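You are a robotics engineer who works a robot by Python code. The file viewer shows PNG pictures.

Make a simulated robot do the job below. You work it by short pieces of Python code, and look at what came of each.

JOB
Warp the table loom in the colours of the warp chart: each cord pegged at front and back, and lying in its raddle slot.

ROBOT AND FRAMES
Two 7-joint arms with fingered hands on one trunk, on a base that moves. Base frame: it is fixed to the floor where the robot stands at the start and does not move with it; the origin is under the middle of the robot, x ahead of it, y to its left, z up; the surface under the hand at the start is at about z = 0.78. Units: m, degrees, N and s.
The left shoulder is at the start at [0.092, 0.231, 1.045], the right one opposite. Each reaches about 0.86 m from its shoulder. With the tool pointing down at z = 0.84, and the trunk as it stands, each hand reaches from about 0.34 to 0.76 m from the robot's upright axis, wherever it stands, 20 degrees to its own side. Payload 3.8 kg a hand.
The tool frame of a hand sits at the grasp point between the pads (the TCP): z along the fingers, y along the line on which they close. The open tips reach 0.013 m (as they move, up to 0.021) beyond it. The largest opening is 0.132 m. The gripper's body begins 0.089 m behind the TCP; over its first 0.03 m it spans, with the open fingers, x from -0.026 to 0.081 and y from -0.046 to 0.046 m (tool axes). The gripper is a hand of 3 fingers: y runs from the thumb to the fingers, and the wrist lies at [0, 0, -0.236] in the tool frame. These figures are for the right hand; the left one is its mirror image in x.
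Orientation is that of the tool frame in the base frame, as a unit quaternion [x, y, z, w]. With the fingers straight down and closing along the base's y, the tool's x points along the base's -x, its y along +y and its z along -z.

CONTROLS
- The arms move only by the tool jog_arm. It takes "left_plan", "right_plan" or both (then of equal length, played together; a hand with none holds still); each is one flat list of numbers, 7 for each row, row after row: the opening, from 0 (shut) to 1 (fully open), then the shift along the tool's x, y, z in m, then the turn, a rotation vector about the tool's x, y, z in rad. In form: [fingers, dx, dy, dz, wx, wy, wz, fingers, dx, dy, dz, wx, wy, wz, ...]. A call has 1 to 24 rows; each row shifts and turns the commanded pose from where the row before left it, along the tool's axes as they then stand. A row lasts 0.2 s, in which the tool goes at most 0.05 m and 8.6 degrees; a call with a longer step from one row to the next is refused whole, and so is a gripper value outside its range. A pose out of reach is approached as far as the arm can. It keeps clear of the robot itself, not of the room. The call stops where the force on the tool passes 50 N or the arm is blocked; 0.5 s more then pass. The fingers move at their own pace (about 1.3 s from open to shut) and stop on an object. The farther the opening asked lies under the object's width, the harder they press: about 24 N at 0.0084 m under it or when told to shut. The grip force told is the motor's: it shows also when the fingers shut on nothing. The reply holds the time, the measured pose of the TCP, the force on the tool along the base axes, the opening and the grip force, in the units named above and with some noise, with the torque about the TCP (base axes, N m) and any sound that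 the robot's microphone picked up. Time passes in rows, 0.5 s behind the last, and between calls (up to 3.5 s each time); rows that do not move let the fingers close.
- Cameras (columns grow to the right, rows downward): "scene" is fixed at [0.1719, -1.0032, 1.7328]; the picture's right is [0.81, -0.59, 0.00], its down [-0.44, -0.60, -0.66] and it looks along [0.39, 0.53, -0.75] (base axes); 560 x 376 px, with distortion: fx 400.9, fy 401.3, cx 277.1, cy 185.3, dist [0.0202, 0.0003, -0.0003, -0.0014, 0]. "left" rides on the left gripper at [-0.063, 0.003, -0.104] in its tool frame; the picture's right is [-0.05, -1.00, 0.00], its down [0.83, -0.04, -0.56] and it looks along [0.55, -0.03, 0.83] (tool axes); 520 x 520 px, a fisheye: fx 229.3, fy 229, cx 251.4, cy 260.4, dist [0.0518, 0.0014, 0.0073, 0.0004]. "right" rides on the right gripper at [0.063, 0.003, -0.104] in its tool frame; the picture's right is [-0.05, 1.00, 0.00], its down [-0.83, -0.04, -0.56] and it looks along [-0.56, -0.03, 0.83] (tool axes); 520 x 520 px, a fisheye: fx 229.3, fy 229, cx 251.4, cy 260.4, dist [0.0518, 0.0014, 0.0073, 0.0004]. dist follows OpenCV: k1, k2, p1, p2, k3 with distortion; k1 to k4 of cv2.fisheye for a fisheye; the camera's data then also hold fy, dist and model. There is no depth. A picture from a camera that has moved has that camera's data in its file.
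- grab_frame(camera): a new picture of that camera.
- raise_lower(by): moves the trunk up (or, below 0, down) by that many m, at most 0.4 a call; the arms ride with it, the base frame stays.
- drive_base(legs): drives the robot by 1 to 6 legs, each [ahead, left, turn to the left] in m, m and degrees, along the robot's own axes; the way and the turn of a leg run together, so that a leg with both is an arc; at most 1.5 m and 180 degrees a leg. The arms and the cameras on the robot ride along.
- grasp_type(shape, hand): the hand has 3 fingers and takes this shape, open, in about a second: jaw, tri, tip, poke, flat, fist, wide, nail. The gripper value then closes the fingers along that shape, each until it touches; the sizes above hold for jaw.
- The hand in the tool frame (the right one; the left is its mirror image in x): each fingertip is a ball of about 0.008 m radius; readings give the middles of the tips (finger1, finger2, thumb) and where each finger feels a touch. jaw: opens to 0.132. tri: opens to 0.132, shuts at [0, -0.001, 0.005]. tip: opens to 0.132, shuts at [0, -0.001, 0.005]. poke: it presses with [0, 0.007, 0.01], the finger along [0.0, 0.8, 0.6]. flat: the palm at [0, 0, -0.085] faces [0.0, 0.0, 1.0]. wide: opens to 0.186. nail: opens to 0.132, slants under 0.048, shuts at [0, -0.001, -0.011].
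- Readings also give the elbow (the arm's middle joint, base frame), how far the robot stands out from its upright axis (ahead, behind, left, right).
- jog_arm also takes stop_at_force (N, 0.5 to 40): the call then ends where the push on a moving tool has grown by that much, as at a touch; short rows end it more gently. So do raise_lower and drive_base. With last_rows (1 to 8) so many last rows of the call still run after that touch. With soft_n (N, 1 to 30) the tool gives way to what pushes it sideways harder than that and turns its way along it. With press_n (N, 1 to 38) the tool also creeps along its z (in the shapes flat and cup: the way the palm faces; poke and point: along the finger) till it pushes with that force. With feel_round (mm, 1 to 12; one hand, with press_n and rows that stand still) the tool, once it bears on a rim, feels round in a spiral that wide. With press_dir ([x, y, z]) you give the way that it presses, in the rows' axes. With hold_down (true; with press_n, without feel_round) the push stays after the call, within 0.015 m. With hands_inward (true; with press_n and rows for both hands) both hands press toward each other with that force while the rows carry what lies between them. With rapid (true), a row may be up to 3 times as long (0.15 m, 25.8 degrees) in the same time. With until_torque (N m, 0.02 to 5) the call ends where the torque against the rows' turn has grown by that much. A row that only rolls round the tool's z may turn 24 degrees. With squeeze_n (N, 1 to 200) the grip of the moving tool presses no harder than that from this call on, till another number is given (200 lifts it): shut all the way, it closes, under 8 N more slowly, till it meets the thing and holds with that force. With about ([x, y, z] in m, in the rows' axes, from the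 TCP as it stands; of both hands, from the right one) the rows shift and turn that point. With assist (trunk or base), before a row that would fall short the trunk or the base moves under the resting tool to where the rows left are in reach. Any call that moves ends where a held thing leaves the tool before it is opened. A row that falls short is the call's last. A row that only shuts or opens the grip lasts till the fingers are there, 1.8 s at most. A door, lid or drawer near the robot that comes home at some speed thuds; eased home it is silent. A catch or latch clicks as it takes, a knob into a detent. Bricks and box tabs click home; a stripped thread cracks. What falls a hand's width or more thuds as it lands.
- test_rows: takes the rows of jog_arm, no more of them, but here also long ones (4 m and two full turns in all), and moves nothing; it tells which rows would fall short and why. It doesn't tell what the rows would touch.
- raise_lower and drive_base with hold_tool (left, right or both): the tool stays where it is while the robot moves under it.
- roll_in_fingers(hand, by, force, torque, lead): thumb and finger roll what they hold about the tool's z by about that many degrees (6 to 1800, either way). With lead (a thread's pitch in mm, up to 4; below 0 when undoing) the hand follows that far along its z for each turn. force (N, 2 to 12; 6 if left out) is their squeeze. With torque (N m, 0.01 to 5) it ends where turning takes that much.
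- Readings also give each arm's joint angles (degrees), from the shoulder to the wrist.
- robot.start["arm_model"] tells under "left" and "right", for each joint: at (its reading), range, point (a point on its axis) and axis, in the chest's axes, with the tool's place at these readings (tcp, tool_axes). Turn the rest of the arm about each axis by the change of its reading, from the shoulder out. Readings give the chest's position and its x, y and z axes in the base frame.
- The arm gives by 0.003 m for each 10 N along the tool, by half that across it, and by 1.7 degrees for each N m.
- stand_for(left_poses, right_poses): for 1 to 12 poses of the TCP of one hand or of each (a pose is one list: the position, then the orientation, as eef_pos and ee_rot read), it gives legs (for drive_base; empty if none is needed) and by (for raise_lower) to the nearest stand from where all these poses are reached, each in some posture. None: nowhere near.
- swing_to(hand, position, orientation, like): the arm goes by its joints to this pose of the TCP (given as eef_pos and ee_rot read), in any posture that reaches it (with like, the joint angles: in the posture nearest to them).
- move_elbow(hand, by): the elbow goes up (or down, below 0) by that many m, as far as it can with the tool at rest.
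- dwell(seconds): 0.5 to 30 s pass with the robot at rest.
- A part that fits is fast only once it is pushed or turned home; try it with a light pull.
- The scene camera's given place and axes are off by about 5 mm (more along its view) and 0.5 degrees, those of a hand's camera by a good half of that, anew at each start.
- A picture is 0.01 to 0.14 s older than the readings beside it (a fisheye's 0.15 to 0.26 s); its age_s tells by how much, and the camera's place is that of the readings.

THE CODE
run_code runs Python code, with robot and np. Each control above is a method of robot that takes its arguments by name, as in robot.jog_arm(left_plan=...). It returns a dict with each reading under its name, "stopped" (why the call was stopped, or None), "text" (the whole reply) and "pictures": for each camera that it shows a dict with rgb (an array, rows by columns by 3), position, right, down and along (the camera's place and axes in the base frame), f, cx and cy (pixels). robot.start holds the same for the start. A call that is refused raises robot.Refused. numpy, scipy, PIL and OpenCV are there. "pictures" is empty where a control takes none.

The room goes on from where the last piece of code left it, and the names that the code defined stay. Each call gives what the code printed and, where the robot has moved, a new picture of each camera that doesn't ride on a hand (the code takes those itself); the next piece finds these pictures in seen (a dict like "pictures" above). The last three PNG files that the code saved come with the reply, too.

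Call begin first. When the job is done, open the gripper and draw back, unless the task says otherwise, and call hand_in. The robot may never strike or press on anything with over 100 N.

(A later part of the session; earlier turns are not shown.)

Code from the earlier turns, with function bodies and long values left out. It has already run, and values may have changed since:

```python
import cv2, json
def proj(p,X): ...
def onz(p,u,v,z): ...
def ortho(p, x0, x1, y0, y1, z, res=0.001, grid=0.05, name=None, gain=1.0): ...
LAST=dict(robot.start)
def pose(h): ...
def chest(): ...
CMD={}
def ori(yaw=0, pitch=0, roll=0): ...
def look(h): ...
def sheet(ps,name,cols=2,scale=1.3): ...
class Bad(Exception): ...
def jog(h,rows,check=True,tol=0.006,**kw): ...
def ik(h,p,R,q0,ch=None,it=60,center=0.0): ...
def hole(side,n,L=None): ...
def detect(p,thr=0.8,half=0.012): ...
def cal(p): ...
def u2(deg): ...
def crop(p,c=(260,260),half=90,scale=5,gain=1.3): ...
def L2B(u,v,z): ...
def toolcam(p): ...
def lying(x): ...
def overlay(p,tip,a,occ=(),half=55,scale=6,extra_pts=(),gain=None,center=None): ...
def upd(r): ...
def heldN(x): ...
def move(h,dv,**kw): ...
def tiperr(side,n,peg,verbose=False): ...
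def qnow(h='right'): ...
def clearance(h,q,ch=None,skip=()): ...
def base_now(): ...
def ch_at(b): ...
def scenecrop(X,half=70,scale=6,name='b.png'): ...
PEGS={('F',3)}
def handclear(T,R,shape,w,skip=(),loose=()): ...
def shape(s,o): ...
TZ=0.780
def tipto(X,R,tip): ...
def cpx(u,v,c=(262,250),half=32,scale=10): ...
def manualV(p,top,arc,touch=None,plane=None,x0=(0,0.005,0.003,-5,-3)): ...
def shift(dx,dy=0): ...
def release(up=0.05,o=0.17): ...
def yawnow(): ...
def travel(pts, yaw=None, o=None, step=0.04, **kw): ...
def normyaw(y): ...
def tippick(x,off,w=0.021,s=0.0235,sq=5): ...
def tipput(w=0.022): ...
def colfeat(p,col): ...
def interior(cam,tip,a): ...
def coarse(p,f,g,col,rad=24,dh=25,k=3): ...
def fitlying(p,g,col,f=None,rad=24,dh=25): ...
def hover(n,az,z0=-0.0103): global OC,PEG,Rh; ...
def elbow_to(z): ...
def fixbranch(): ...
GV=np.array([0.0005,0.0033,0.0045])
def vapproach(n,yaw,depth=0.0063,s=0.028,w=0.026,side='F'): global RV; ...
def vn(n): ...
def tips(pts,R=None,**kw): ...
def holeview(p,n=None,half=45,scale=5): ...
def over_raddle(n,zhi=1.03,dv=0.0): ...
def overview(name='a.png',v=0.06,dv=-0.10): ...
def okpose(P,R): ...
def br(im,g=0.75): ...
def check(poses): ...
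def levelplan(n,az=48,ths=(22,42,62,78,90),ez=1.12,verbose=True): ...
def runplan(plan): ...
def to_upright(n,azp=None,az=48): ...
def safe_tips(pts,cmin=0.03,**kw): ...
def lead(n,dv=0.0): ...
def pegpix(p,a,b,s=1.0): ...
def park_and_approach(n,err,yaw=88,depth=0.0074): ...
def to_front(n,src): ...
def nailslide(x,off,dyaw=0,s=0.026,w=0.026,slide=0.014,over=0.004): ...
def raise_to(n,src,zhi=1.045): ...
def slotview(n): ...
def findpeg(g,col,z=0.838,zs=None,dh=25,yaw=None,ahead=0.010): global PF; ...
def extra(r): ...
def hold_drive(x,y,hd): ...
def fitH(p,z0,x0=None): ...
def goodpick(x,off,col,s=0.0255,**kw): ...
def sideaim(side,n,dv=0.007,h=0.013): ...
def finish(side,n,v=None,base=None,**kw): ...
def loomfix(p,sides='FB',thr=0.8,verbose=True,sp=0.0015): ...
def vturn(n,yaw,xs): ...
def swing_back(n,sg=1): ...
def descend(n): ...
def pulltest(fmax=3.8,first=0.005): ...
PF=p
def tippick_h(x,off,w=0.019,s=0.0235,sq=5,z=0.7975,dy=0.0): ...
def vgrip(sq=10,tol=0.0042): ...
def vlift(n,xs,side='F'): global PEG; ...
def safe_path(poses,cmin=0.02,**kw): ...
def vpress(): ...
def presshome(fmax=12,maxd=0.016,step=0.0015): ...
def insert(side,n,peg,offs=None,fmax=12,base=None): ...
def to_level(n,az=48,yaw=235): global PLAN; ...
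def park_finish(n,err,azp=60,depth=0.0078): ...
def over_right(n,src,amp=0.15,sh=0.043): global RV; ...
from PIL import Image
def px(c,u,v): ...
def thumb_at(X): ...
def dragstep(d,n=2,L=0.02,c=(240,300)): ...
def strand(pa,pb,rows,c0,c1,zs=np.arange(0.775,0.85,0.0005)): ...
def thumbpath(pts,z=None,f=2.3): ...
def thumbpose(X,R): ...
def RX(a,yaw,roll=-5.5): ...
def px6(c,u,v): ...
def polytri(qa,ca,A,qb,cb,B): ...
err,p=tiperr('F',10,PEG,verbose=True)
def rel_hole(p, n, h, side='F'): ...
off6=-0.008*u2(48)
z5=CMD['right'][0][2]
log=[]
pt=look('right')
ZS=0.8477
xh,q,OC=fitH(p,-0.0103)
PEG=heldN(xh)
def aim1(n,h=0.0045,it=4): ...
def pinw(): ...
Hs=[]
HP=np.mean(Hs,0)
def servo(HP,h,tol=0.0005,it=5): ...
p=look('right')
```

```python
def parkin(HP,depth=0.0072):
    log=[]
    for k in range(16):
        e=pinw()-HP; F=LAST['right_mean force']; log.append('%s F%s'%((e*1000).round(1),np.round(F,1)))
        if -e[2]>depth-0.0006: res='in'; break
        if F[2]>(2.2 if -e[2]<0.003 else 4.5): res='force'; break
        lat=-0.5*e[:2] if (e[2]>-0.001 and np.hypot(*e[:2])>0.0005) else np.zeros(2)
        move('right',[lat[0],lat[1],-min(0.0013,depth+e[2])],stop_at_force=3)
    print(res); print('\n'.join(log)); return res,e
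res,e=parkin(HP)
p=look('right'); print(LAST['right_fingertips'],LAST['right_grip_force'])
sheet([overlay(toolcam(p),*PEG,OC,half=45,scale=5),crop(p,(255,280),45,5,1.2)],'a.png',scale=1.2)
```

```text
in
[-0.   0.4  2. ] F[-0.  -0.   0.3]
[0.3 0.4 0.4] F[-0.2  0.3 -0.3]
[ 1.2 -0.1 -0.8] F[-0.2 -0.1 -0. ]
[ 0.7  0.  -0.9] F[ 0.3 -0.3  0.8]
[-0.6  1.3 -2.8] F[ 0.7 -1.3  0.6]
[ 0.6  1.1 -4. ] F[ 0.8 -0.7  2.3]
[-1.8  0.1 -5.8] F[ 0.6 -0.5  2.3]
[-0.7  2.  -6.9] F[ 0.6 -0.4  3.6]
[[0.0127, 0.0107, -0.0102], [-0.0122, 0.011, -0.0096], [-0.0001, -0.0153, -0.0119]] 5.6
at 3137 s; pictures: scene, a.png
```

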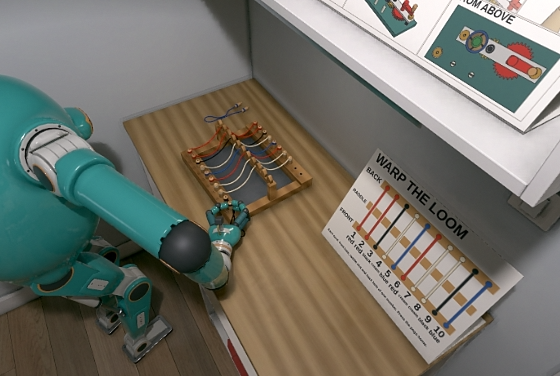

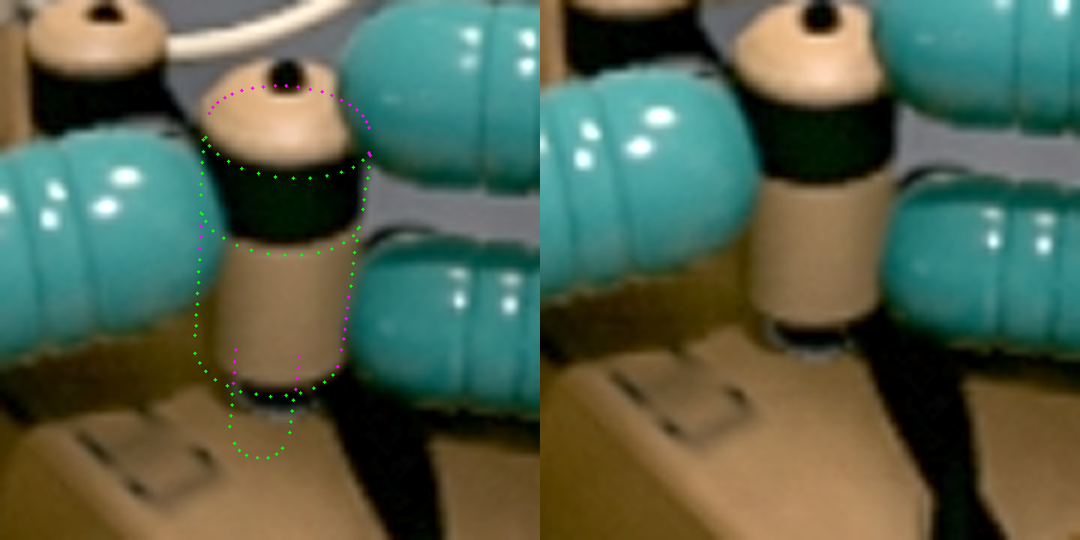

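```python
move('right',[0,0,0.0007]); jog('right',[[0.16,0,0,0,0,0,0]]*3)
move('right',[0,0,0.04],step=0.012); p3=look('right'); ims=[cv2.resize(br(crop(p3,(255,300),120,1,1.0)),(500,500),interpolation=cv2.INTER_CUBIC)]
sheet(ims,'a.png',cols=1); scenecrop([0.49,-0.37,0.82],55,7)
```

```text
at 3141 s; pictures: scene, a.png, b.png
```

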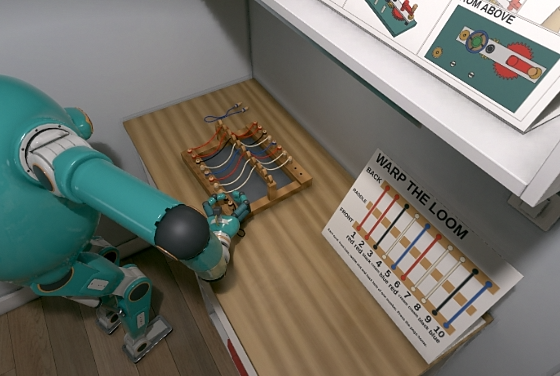

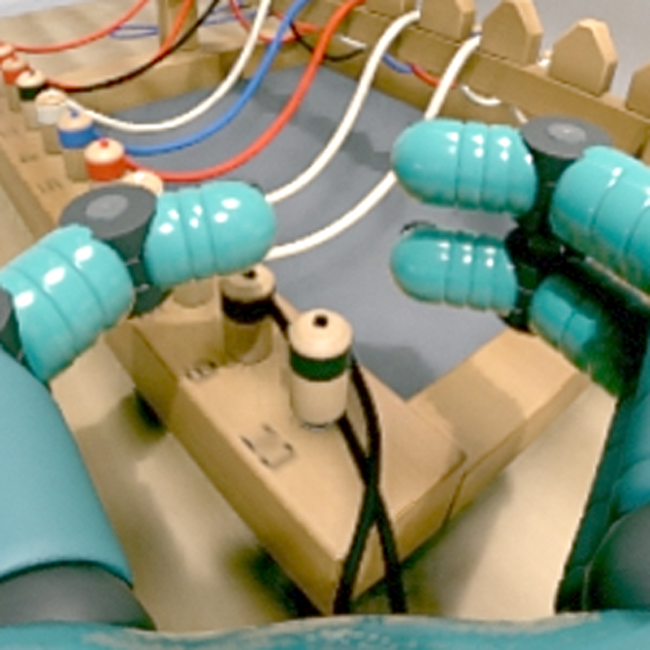

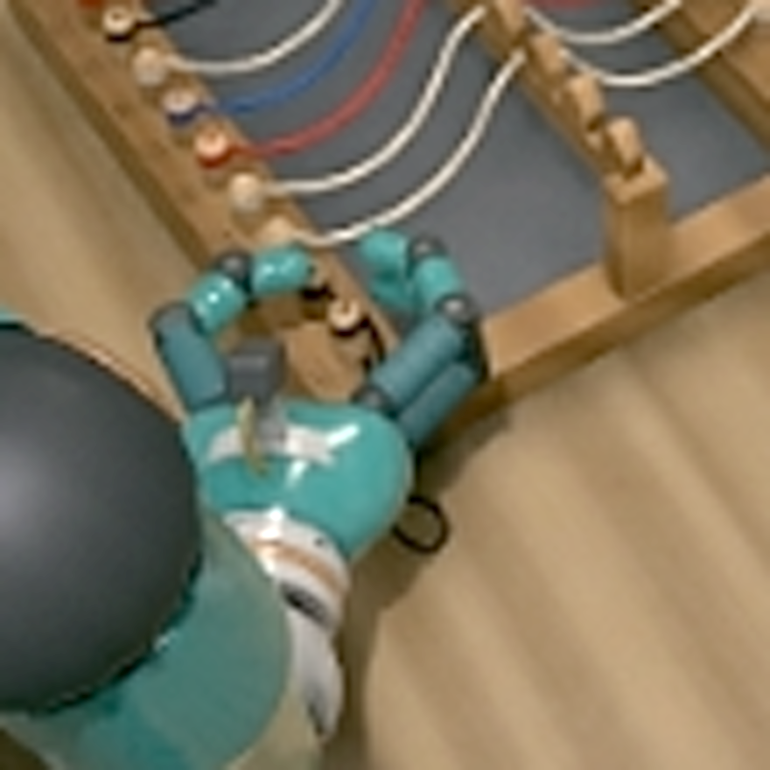

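```python
PEGS.add(('F',10)); to_upright(10,56); fixbranch()
travel([0.478,-0.335,0.91],88)
p=cal(look('right'))
Image.fromarray(br(crop(p,proj(p,[0.485,-0.37,0.81]),110,4,1.0),0.6)).save('a.png')
print(GV)
```

```text
right p [ 0.4878 -0.3357  0.8844] z [-0.003  0.001 -1.   ] y [ 0.818 -0.575 -0.003] F [-0.3, -0.9, -0.7] w 0.0206 g 0.1 q [22.5, 101.3, -16.8, 128.1, -88.2, 74.6, -88.1] elb [0.3069, -0.5587, 1.1966]
fixing [ 22.5 101.3 -16.8 128.1 -88.2  74.6 -88.1]
[ 57. 120. -46. 130. -71.  72. -99.] (0.084, 'shelf/fore')
right p [ 0.4796 -0.3589  0.9687] z [-0.001  0.002 -1.   ] y [ 0.819 -0.573 -0.002] F [-0.3, 0.3, -0.4] w 0.0206 g 0.1 q [55.2, 120.1, -45.0, 129.3, -70.5, 71.3, -99.2] elb [0.2584, -0.5424, 1.2912]
[0.0005 0.0033 0.0045]
at 3156 s; pictures: scene, a.png
```

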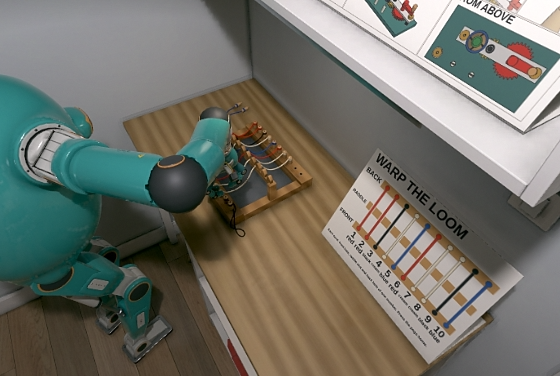

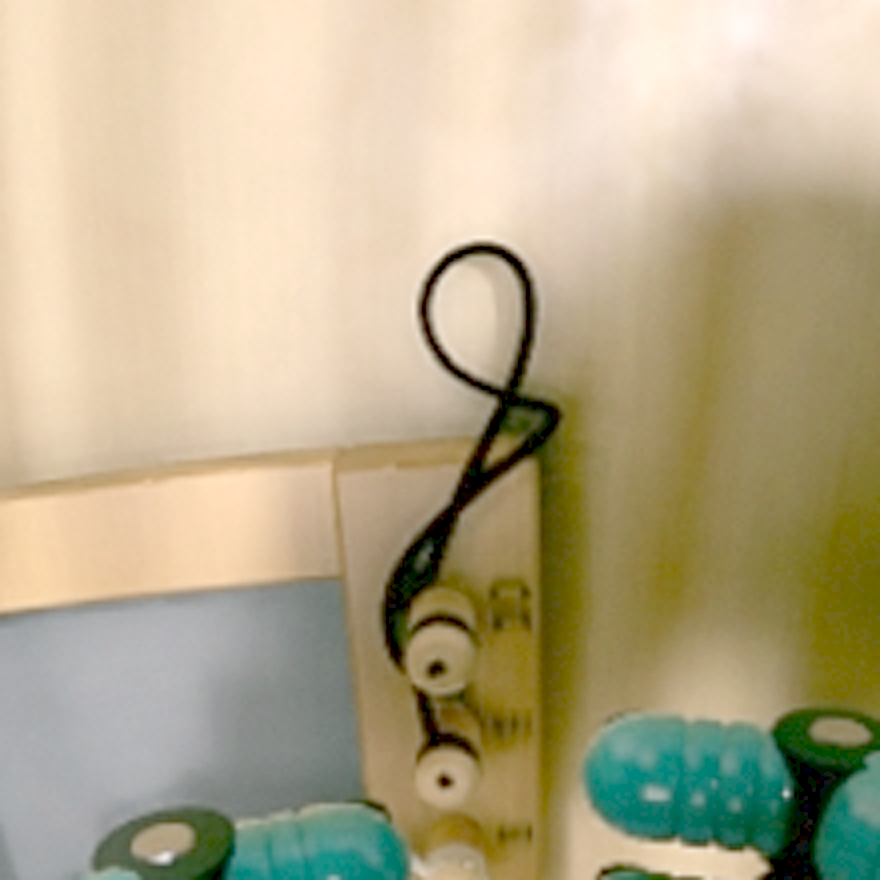

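```python
shape('tip',0.3)
V=[]
for pos,yaw in (([0.487,-0.315,0.895],88),([0.487,-0.335,0.895],150),([0.47,-0.335,0.895],185)):
    travel(pos,yaw); V.append(cal(look('right')))
sheet([br(crop(q,proj(q,hole('F',10)+[0,0,0.015]),55,5,1.0),0.6) for q in V],'a.png',cols=3,scale=1.1)
```

```text
at 3166 s; pictures: scene, a.png
```

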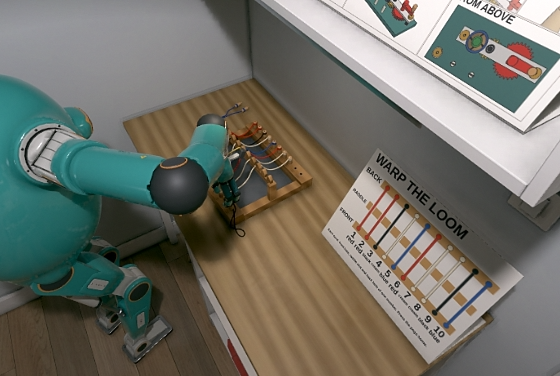

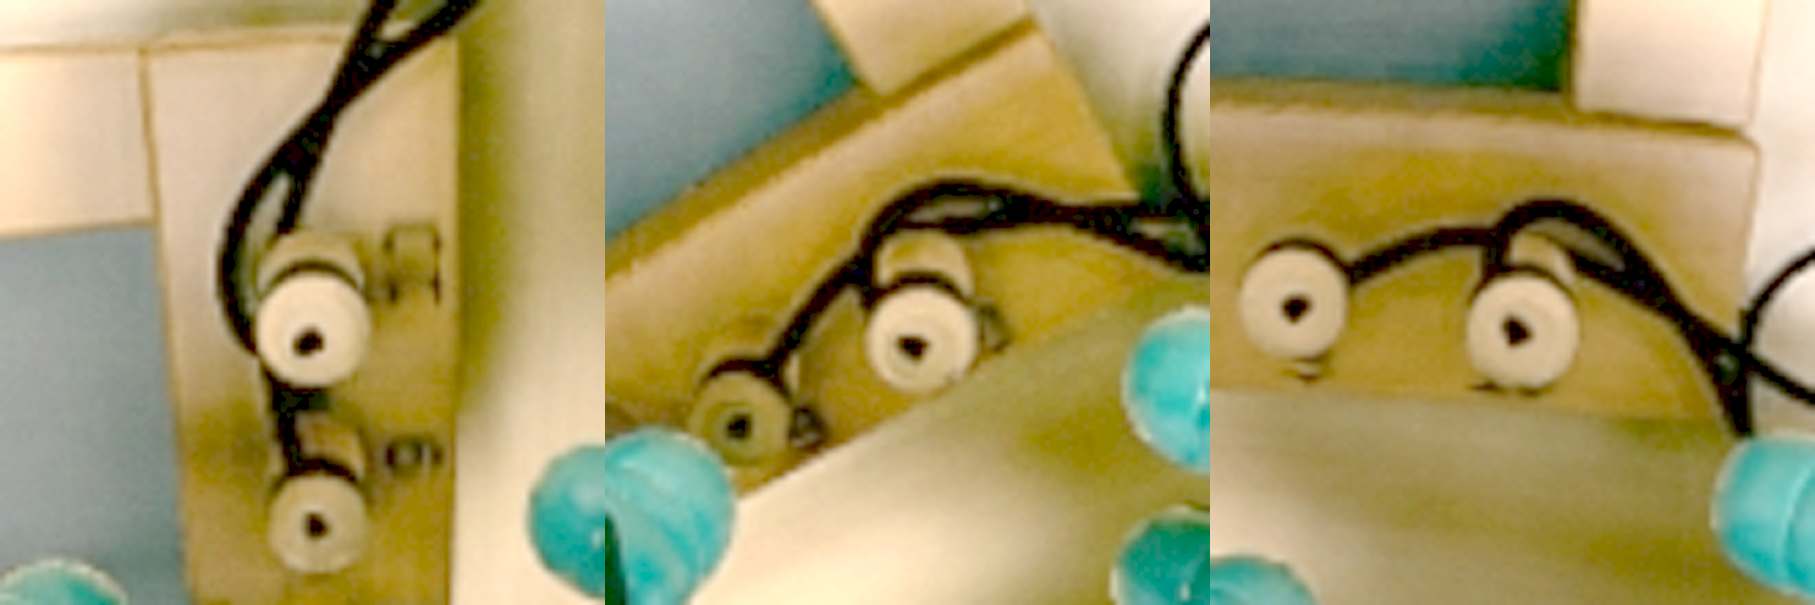

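```python
xs,im0=vapproach(10,70,depth=0.006); p=look('right')
sheet([im0,cv2.resize(br(crop(p,(260,250),60,3,1.0)),(360,360))],'a.png',scale=1.5)
```

```text
no holes seen
clear (3.6, 'pegF9') standing: depth 6.1 tilt [ 1.5 -0.9] score 1.44 0
no holes seen
off centre mm [ 0.7 -1.7 -0.5]
at 3175 s; pictures: scene, a.png
```

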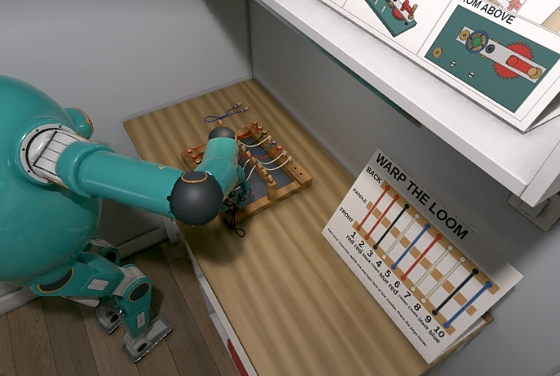

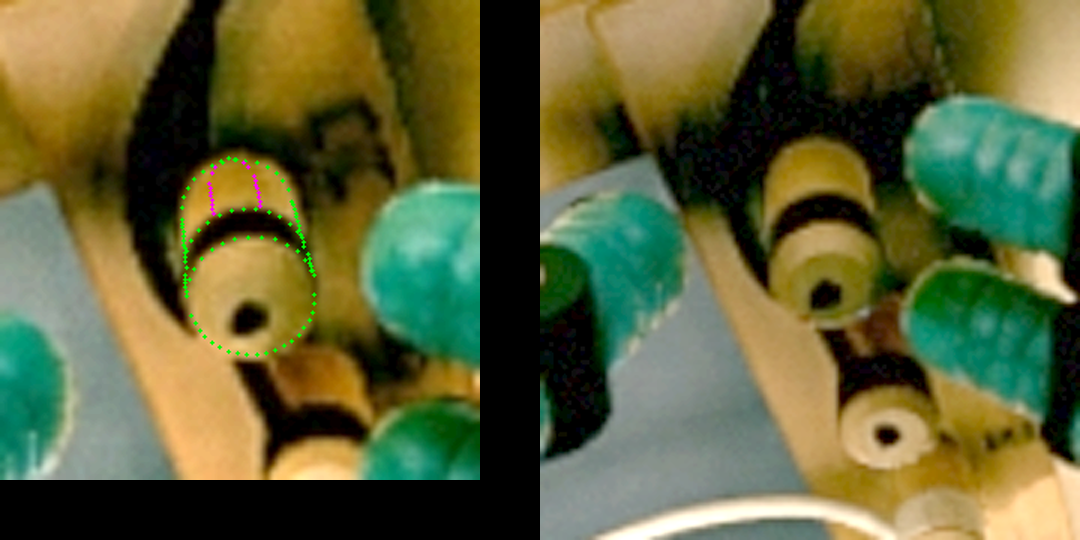

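```python
p2=vlift(10,xs); print(PEG)
p=look('right')
sheet([cv2.resize(br(crop(q,(260,250),70,3,1.0),0.6),(500,500)) for q in (p2,p)],'a.png',scale=1.2); scenecrop([0.49,-0.37,0.83],55,7)
```

```text
[[0.0114, 0.0111, 0.0047], [-0.0121, 0.009, 0.0053], [0.0, -0.009, 0.0034]] [[0.0073, 0.0096, 0.0054], [-0.0053, 0.0068, 0.0036], [0.001, -0.0023, 0.0044]] 9.6 0.0035 [0.53, -0.47, 0.15]
no holes seen
tip by hole [ 0.9  3.8 32.1] 0
[[0.0114, 0.0111, 0.0047], [-0.0121, 0.009, 0.0053], [0.0, -0.0076, 0.0041]] [[0.0071, 0.0078, 0.0054], [-0.0065, 0.0069, 0.0052], [0.001, -0.0018, 0.0043]] 10.4
(array([0.0005, 0.0025, 0.0321]), array([0., 0., 1.]))
at 3180 s; pictures: scene, a.png, b.png
```

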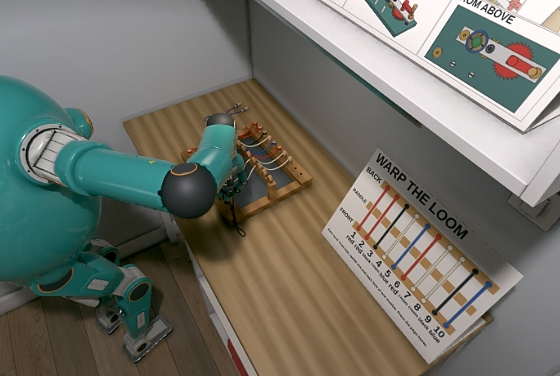

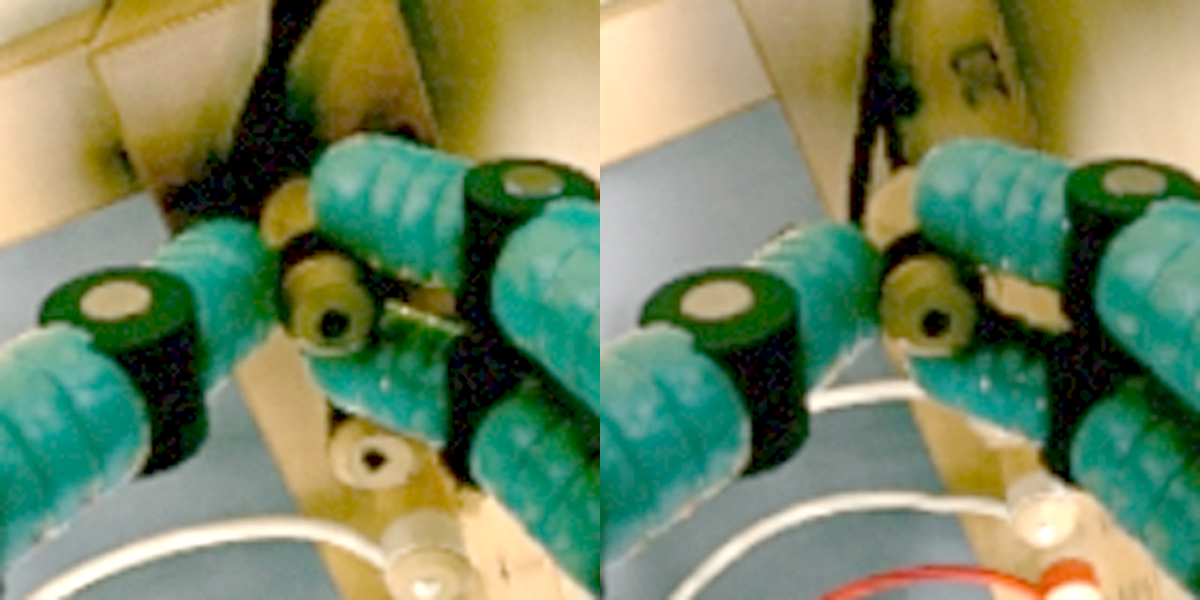

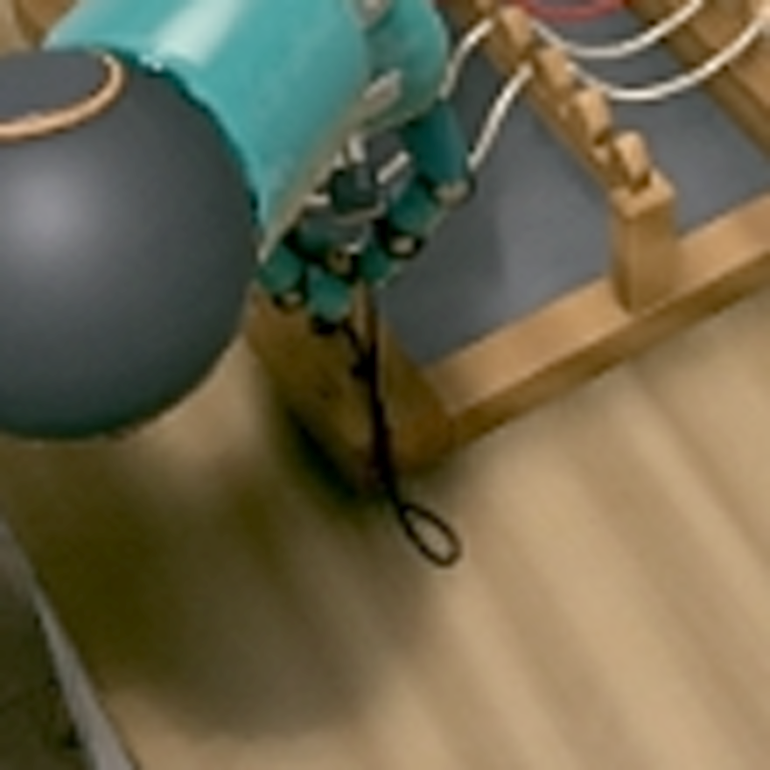

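```python
RV=ori(88); v=vn(9); ims=[]
for X in [L2B(-0.01,vn(10)-0.03,0.93),L2B(-0.02,v-0.12,0.99),L2B(-0.005,v-0.17,1.04)]:
    safe_tips([X],step=0.008,cmin=0.025,stop_at_force=2.2)
    p=cal(look('right')); c=proj(p,hole('F',9)+[0,-0.05,0.03]); ims.append(br(crop(p,np.clip(c,100,420),100,3,1.0),0.6)); print(pose('right')[0],LAST['right_mean force'],LAST['right_grip_force'],clearance('right',qnow()))
    if np.linalg.norm(pose('right')[0]-tipto(X,RV,PEG[0]))>0.006: break
sheet(ims,'a.png',cols=3,scale=1.0); scenecrop([0.48,-0.40,0.93],70,6)
```

```text
[ 0.4794 -0.3655  0.9629] [0.01, 0.16, 0.09] 10.1 (0.106, 'shelf/fore')
[ 0.4655 -0.4237  1.0216] [0.15, -0.08, 0.44] 9.9 (0.072, 'shelf/fore')
[ 0.4776 -0.4755  1.0738] [0.11, -0.03, -0.23] 10.3 (0.031, 'shelf/fore')
at 3193 s; pictures: scene, a.png, b.png
```

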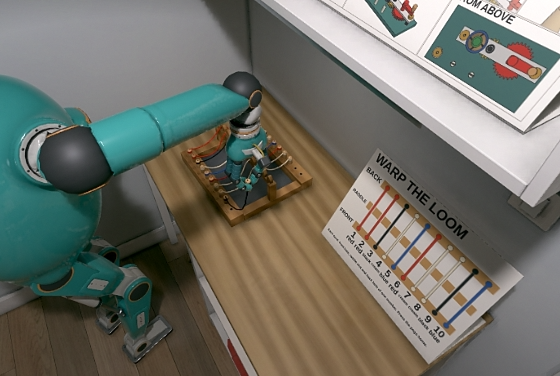

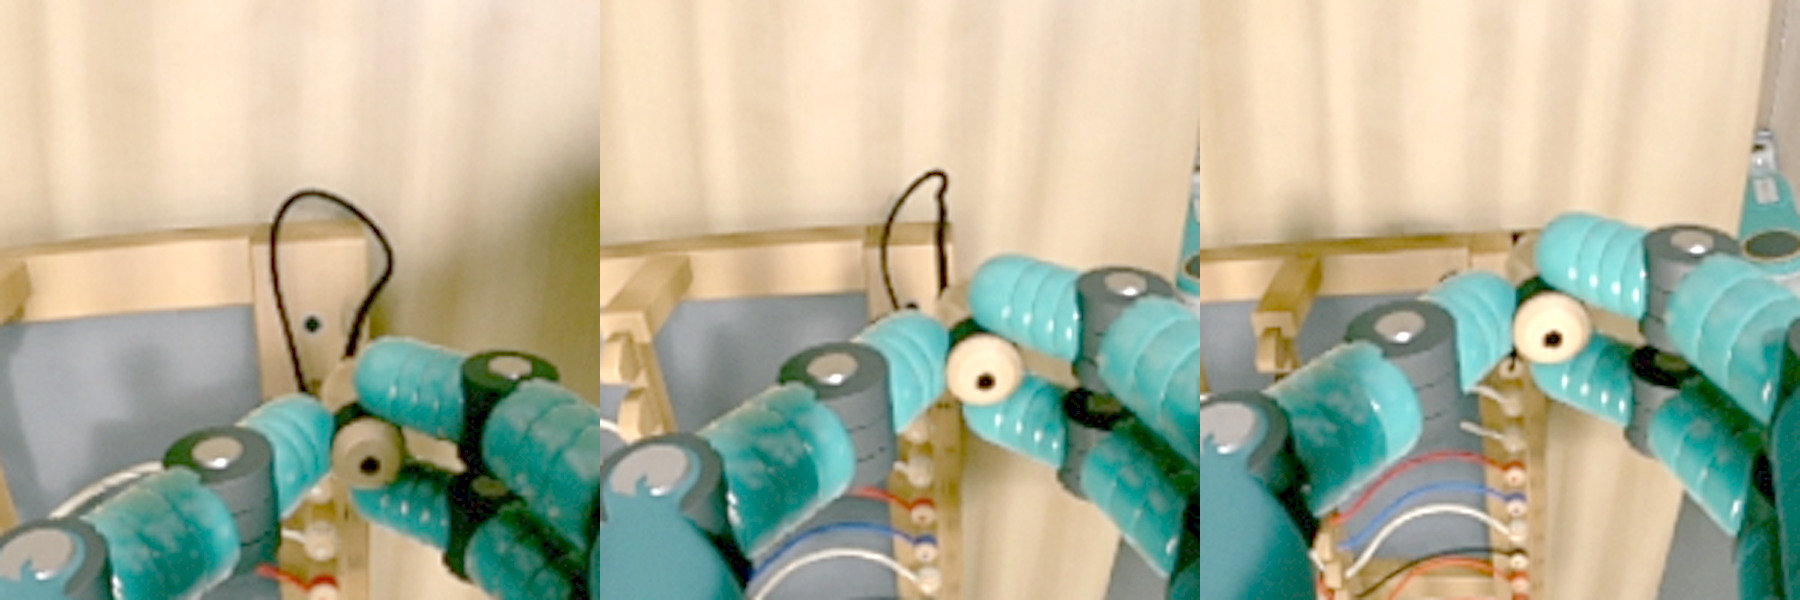

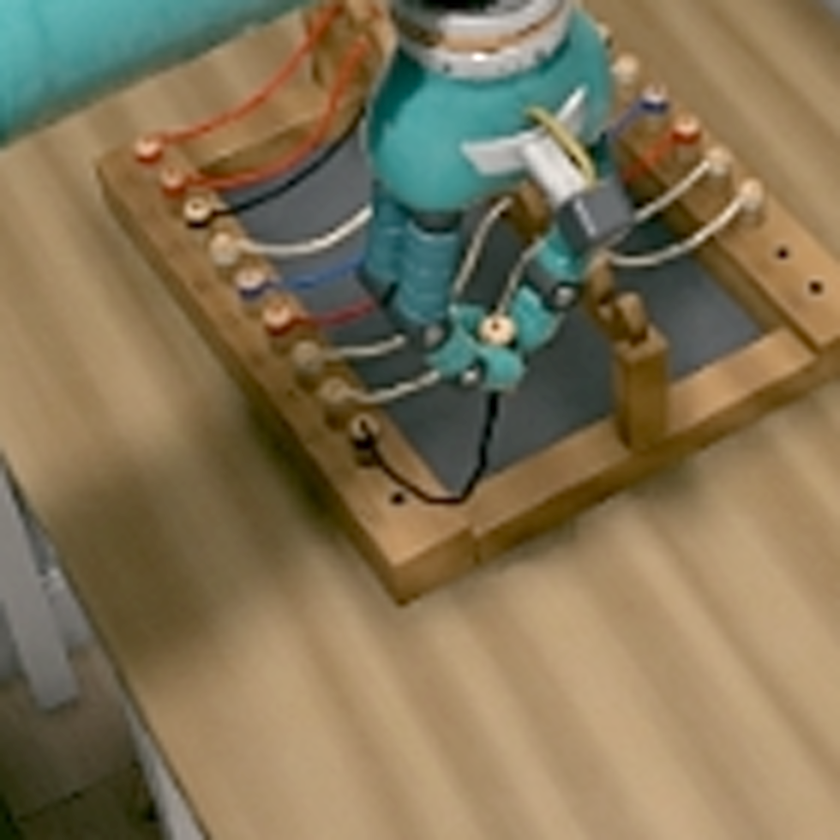

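```python
amp=0.15
safe_tips([L2B(0.04,v-amp-0.01,1.04),L2B(0.10,v-amp*0.8,1.032)],step=0.02,cmin=0.025)
safe_tips([L2B(0.15,v-0.04,1.025),L2B(0.165,v,1.02)],step=0.014,cmin=0.025)
im0=slotview(9)
safe_tips([L2B(0.19,v,0.995),L2B(0.23,v,0.955)],step=0.014,cmin=0.025)
sheet([im0,slotview(9)],'a.png',scale=1.0); scenecrop([0.6,-0.31,0.88],55,7)
```

```text
[[0.0114, 0.0111, 0.0047], [-0.0121, 0.009, 0.0053], [0.0, -0.0076, 0.0041]] 10.0 [0.23, -0.18, -0.46] (0.059, 'shelf/fore')
[[0.0114, 0.0111, 0.0047], [-0.0121, 0.009, 0.0053], [0.0, -0.0076, 0.0041]] 10.0 [0.29, 0.41, 0.0] (0.102, 'bwall/knuckle')
at 3201 s; pictures: scene, a.png, b.png
```

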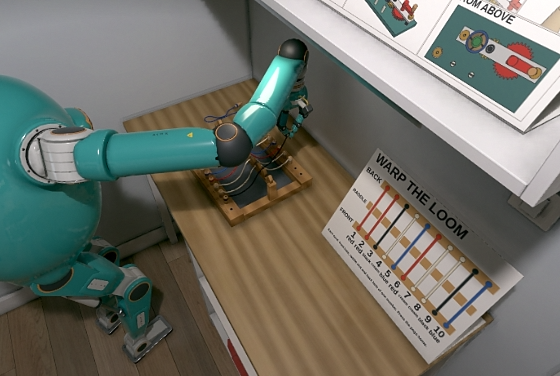

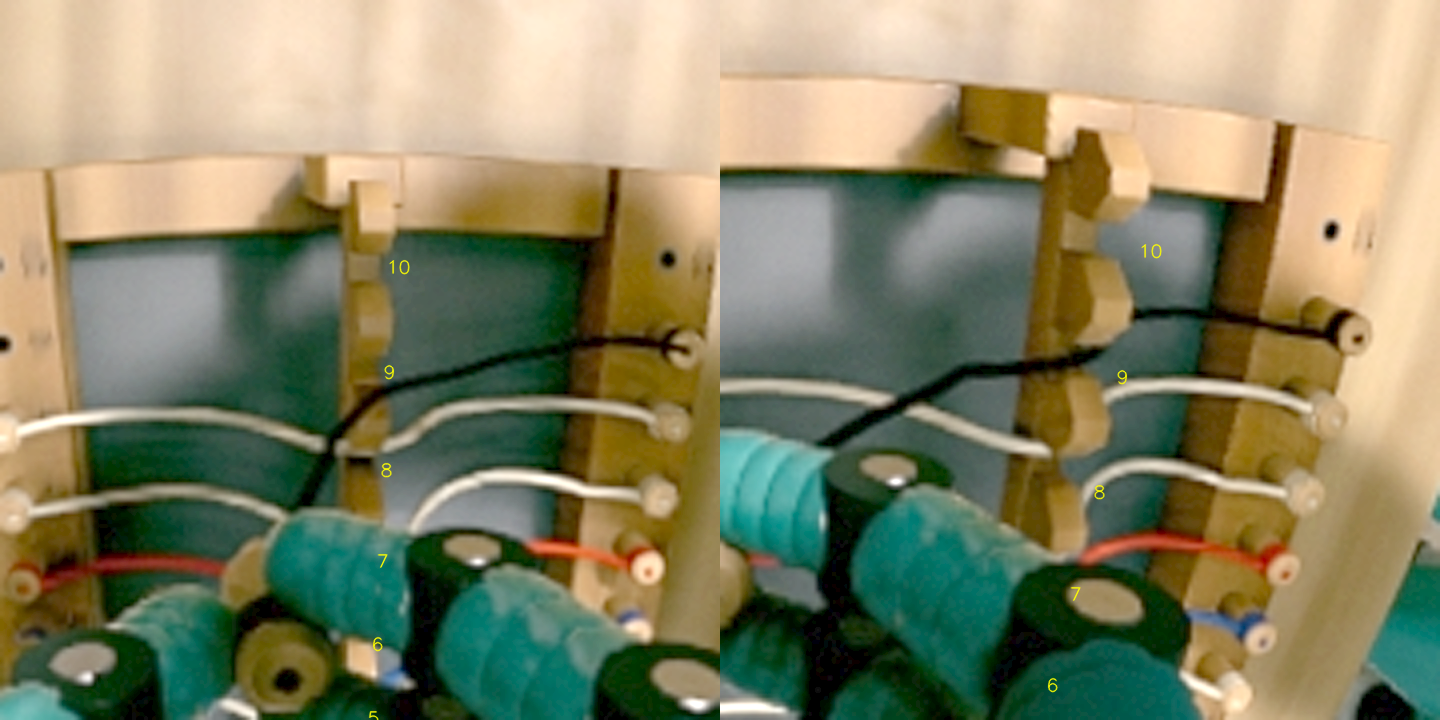

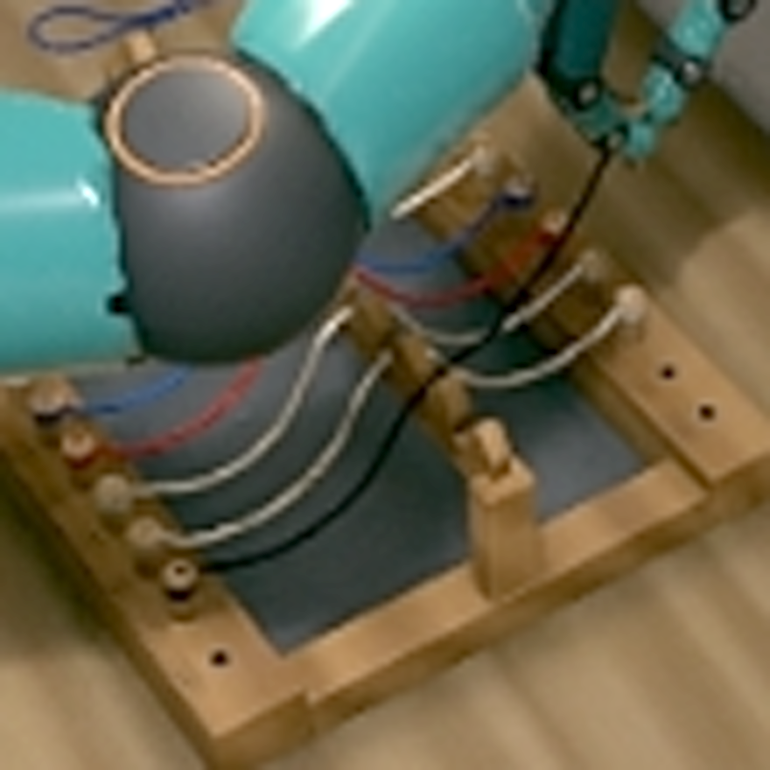

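```python
base=descend(9)
```

```text
tip-hole mm [-1.7  6.7 14.2] axis [ 0.003 -0.003 -1.   ] ['B9', 'B10']
tip-hole mm [-1.7  6.7 14.2] axis [ 0.003 -0.003 -1.   ] ['B9', 'B10']
[[0.0114, 0.0111, 0.0047], [-0.0121, 0.009, 0.0053], [0.0, -0.0076, 0.0041]] [[0.0071, 0.008, 0.0044], [-0.0063, 0.007, 0.0046], [0.0011, -0.0016, 0.0036]] 9.9 [0.06, 0.15, 0.02]
at 3206 s; pictures: scene, a.png
```

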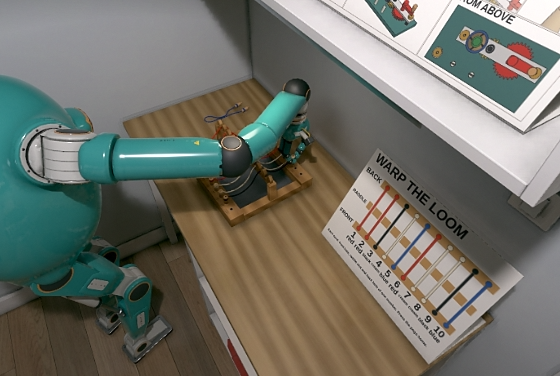

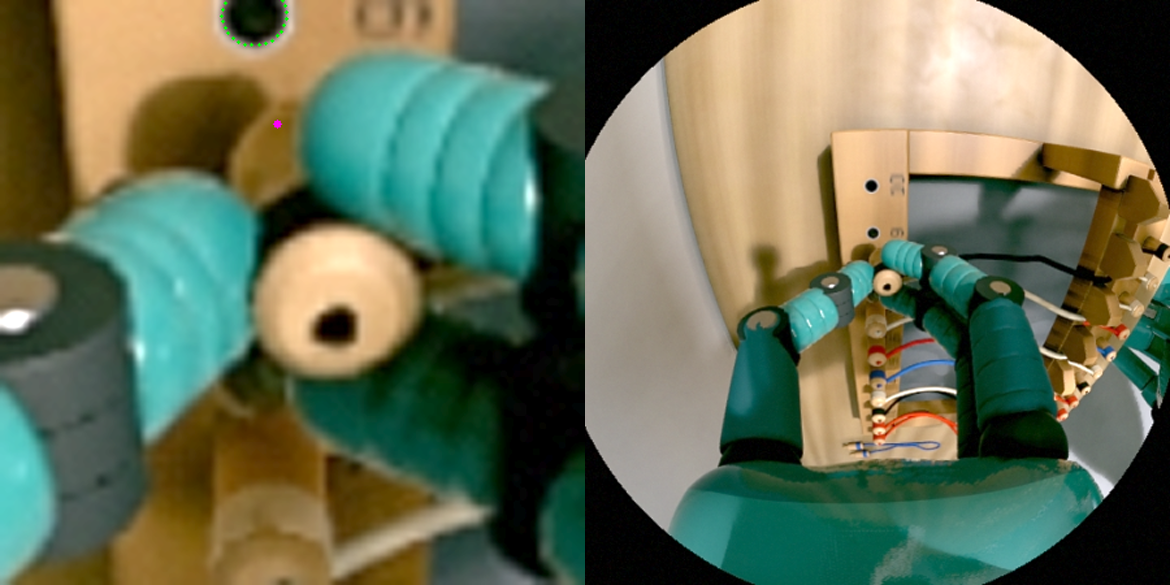

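```python
finish('B',9,base=base)
```

```text
tip-hole mm [ 0.8 -0.6  1.9] axis [ 0.003 -0.003 -1.   ] ['B10']
(0.0 0.0) 0.7:[-0.2, 0.3, 0.2] 1.7:[-0.4, 0.3, 1.1] 2.7:[0.0, 0.7, 2.0] 3.7:[0.0, 0.4, 1.4] 4.9:[0.4, -0.0, 2.6] 6.0:[0.1, -0.1, 2.0]
heard: snap
snap 1.5:[0.0, 0.1, 3.3] 3.0:[0.2, -0.2, 4.3] 4.5:[0.1, -0.3, 5.2] 6.0:[0.9, -1.2, 6.8] 7.5:[0.8, -0.4, 7.9] 9.0:[0.1, -0.6, 5.4] [ 0.7 -0.6  0. ]
snap [[0.0114, 0.0111, 0.0047], [-0.0121, 0.0085, 0.0042], [0.0002, -0.0079, 0.0034]] 10.2 ['heard: snap', 'heard: snap', 'heard: snap']
at 3228 s; pictures: scene, a.png
```

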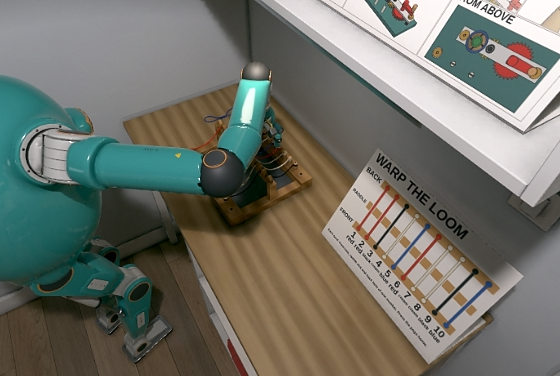

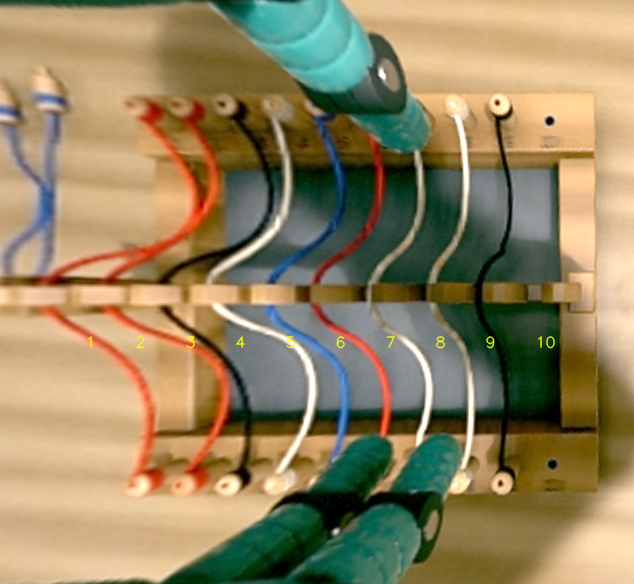

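```python
print(base_now(),pose('right')[0],qnow())
```

```text
[ 0.0705 -0.0458 14.7   ] [ 0.6131 -0.3112  0.9636] [ 70.9  88.  -46.8 102.3 -84.5  93.4  50.5]
at 3228 s; pictures: none, as the robot has not moved
```

```python
print(qnow('left'),pose('left')[0],LAST['stands out'],chest()[0])
for b in ([0.12,-0.045,28],[0.13,-0.045,33],[0.125,-0.02,33],[0.125,-0.02,38]):
    ch=ch_at(np.array(b)); print(b,'left',clearance('left',qnow('left'),ch))
    for P_,yaw in (([0.80,0.075,0.795],5),([0.795,0.11,0.795],5),([0.80,0.09,0.86],5),([0.70,0.09,0.79],5)):
        q,e=ik('right',np.array(P_),ori(yaw),[70,70,-45,80,-85,93,100],ch,center=0.3); print('   ',P_,q.round(),round(e,4),clearance('right',q,ch,skip=('tip',)))
```

```text
[ -1.3  -0.8  -1.1  28.4 151.8   7.4 118.7] [0.0186 0.1908 0.2948] [0.534, 0.28, 0.309, 0.597] [ 0.0834 -0.0428  1.1498]
[0.12, -0.045, 28] left (0.094, 'lwall/upper')
    [0.8, 0.075, 0.795] [ 91.  31. -76.  31. -90.  78. 132.] 0.0 (0.039, 'table/knuckle')
    [0.795, 0.11, 0.795] [ 94.  20. -74.  14. -91.  78. 126.] 0.0034 (0.04, 'table/knuckle')
    [0.8, 0.09, 0.86] [ 98.  33. -80.  34. -85.  82. 134.] 0.0001 (0.077, 'bwall/fore')
    [0.7, 0.09, 0.79] [  79.   39.  -60.   70. -108.   86.  158.] 0.0 (0.034, 'table/knuckle')
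[0.13, -0.045, 33] left (0.104, 'lwall/upper')
    [0.8, 0.075, 0.795] [ 87.  45. -77.  51. -90.  76. 143.] 0.0 (0.039, 'table/knuckle')
    [0.795, 0.11, 0.795] [ 89.  38. -77.  43. -90.  77. 141.] 0.0 (0.039, 'table/knuckle')
    [0.8, 0.09, 0.86] [ 96.  47. -82.  53. -84.  80. 144.] 0.0 (0.077, 'bwall/fore')
    [0.7, 0.09, 0.79] [  74.   46.  -58.   80. -108.   87.  163.] 0.0 (0.034, 'table/knuckle')
[0.125, -0.02, 33] left (0.08, 'lwall/upper')
    [0.8, 0.075, 0.795] [ 86.  49. -76.  55. -90.  76. 142.] 0.0 (0.039, 'table/knuckle')
    [0.795, 0.11, 0.795] [ 88.  43. -77.  48. -90.  77. 142.] 0.0 (0.039, 'table/knuckle')
    [0.8, 0.09, 0.86] [ 95.  51. -82.  57. -84.  79. 144.] 0.0 (0.077, 'bwall/fore')
    [0.7, 0.09, 0.79] [  72.   50.  -56.   83. -108.   87.  163.] 0.0 (0.034, 'table/knuckle')
[0.125, -0.02, 38] left (0.093, 'lwall/upper')
    [0.8, 0.075, 0.795] [ 81.  58. -73.  64. -91.  76. 146.] 0.0 (0.039, 'table/knuckle')
    [0.795, 0.11, 0.795] [ 84.  52. -74.  58. -91.  76. 147.] 0.0 (0.039, 'table/knuckle')
    [0.8, 0.09, 0.86] [ 91.  60. -80.  65. -85.  79. 148.] 0.0001 (0.077, 'bwall/fore')
    [0.7, 0.09, 0.79] [  66.   57.  -53.   89. -107.   87.  165.] 0.0 (0.034, 'table/knuckle')
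at 3228 s; pictures: none, as the robot has not moved
```

```python
shape('tip',0.2)
safe_path([([0.58,-0.22,0.97],ori(87))])
hold_drive(0.128,-0.045,33)
print(qnow().round())
plan=[([0.62,-0.08,0.97],ori(70)),([0.70,0.07,0.95],ori(45))]
check(plan)
```

```text
[ 77.  78. -47. 111. -86.  98.  68.] (0.141, 'shelf/fore')
base [0.1242, -0.0444, 32.4] (0.107, 'lwall/upper') (0.036, 'shelf/upper')
[ 61. 125. -50. 137. -70.  69.  70.]
every row is in reach
[ 0.62 -0.08  0.97] [ 69.  82. -39. 122. -84.  99. 110.] 0.0 (0.054, 'raddle/tip')
[0.7  0.07 0.95] [ 84.  54. -49.  87. -98. 103. 126.] 0.0001 (0.117, 'raddle/tip')
at 3236 s; pictures: scene
```

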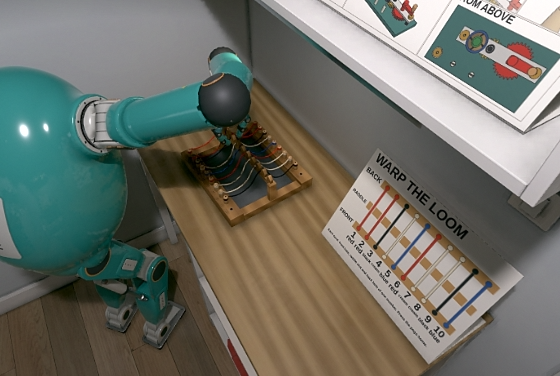

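```python
safe_path(plan+[([0.775,0.088,0.885],ori(8))],step=0.025)
p=cal(look('right'))
im=ortho(p,0.60,0.88,-0.06,0.22,TZ+0.005,res=0.0003,grid=0.05); Image.fromarray(br(im,0.7)).save('a.png')
```

```text
[ 72.  84. -43. 123. -83.  96. 110.] (0.143, 'shelf/fore')
[ 86.  55. -53.  87. -96. 101. 126.] (0.144, 'lwall/fore')
[  86.   46.  -56.   62. -103.   94.  146.] (0.101, 'bwall/fore')
at 3242 s; pictures: scene, a.png
```

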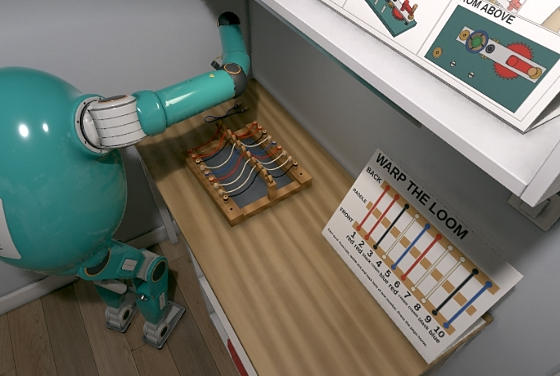

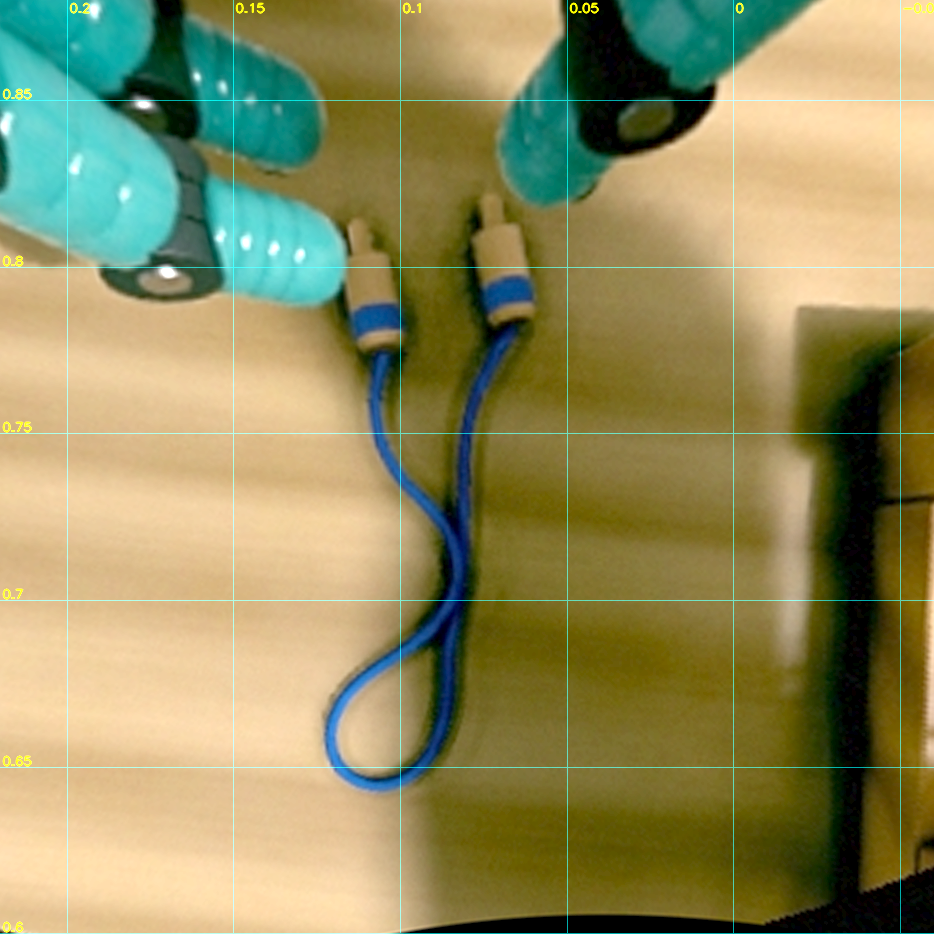

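```python
shape('tip',0.16)
x,off,im=findpeg([0.801,0.070,9],'blue',z=0.838)
tip,a=lying(x); print(handclear(np.r_[(tip-0.0235*a)[:2],TZ+0.013],ori(x[2]),'tip',0.020,loose=[(np.array([0.794,0.110]),10)]))
sheet([im,cv2.resize(br(PF['rgb']),(450,450))],'a.png')
```

```text
peg [ 0.7993  0.0695 11.0937] score 1.47 1.83
(3.1, 'loose0')
at 3244 s; pictures: scene, a.png
```

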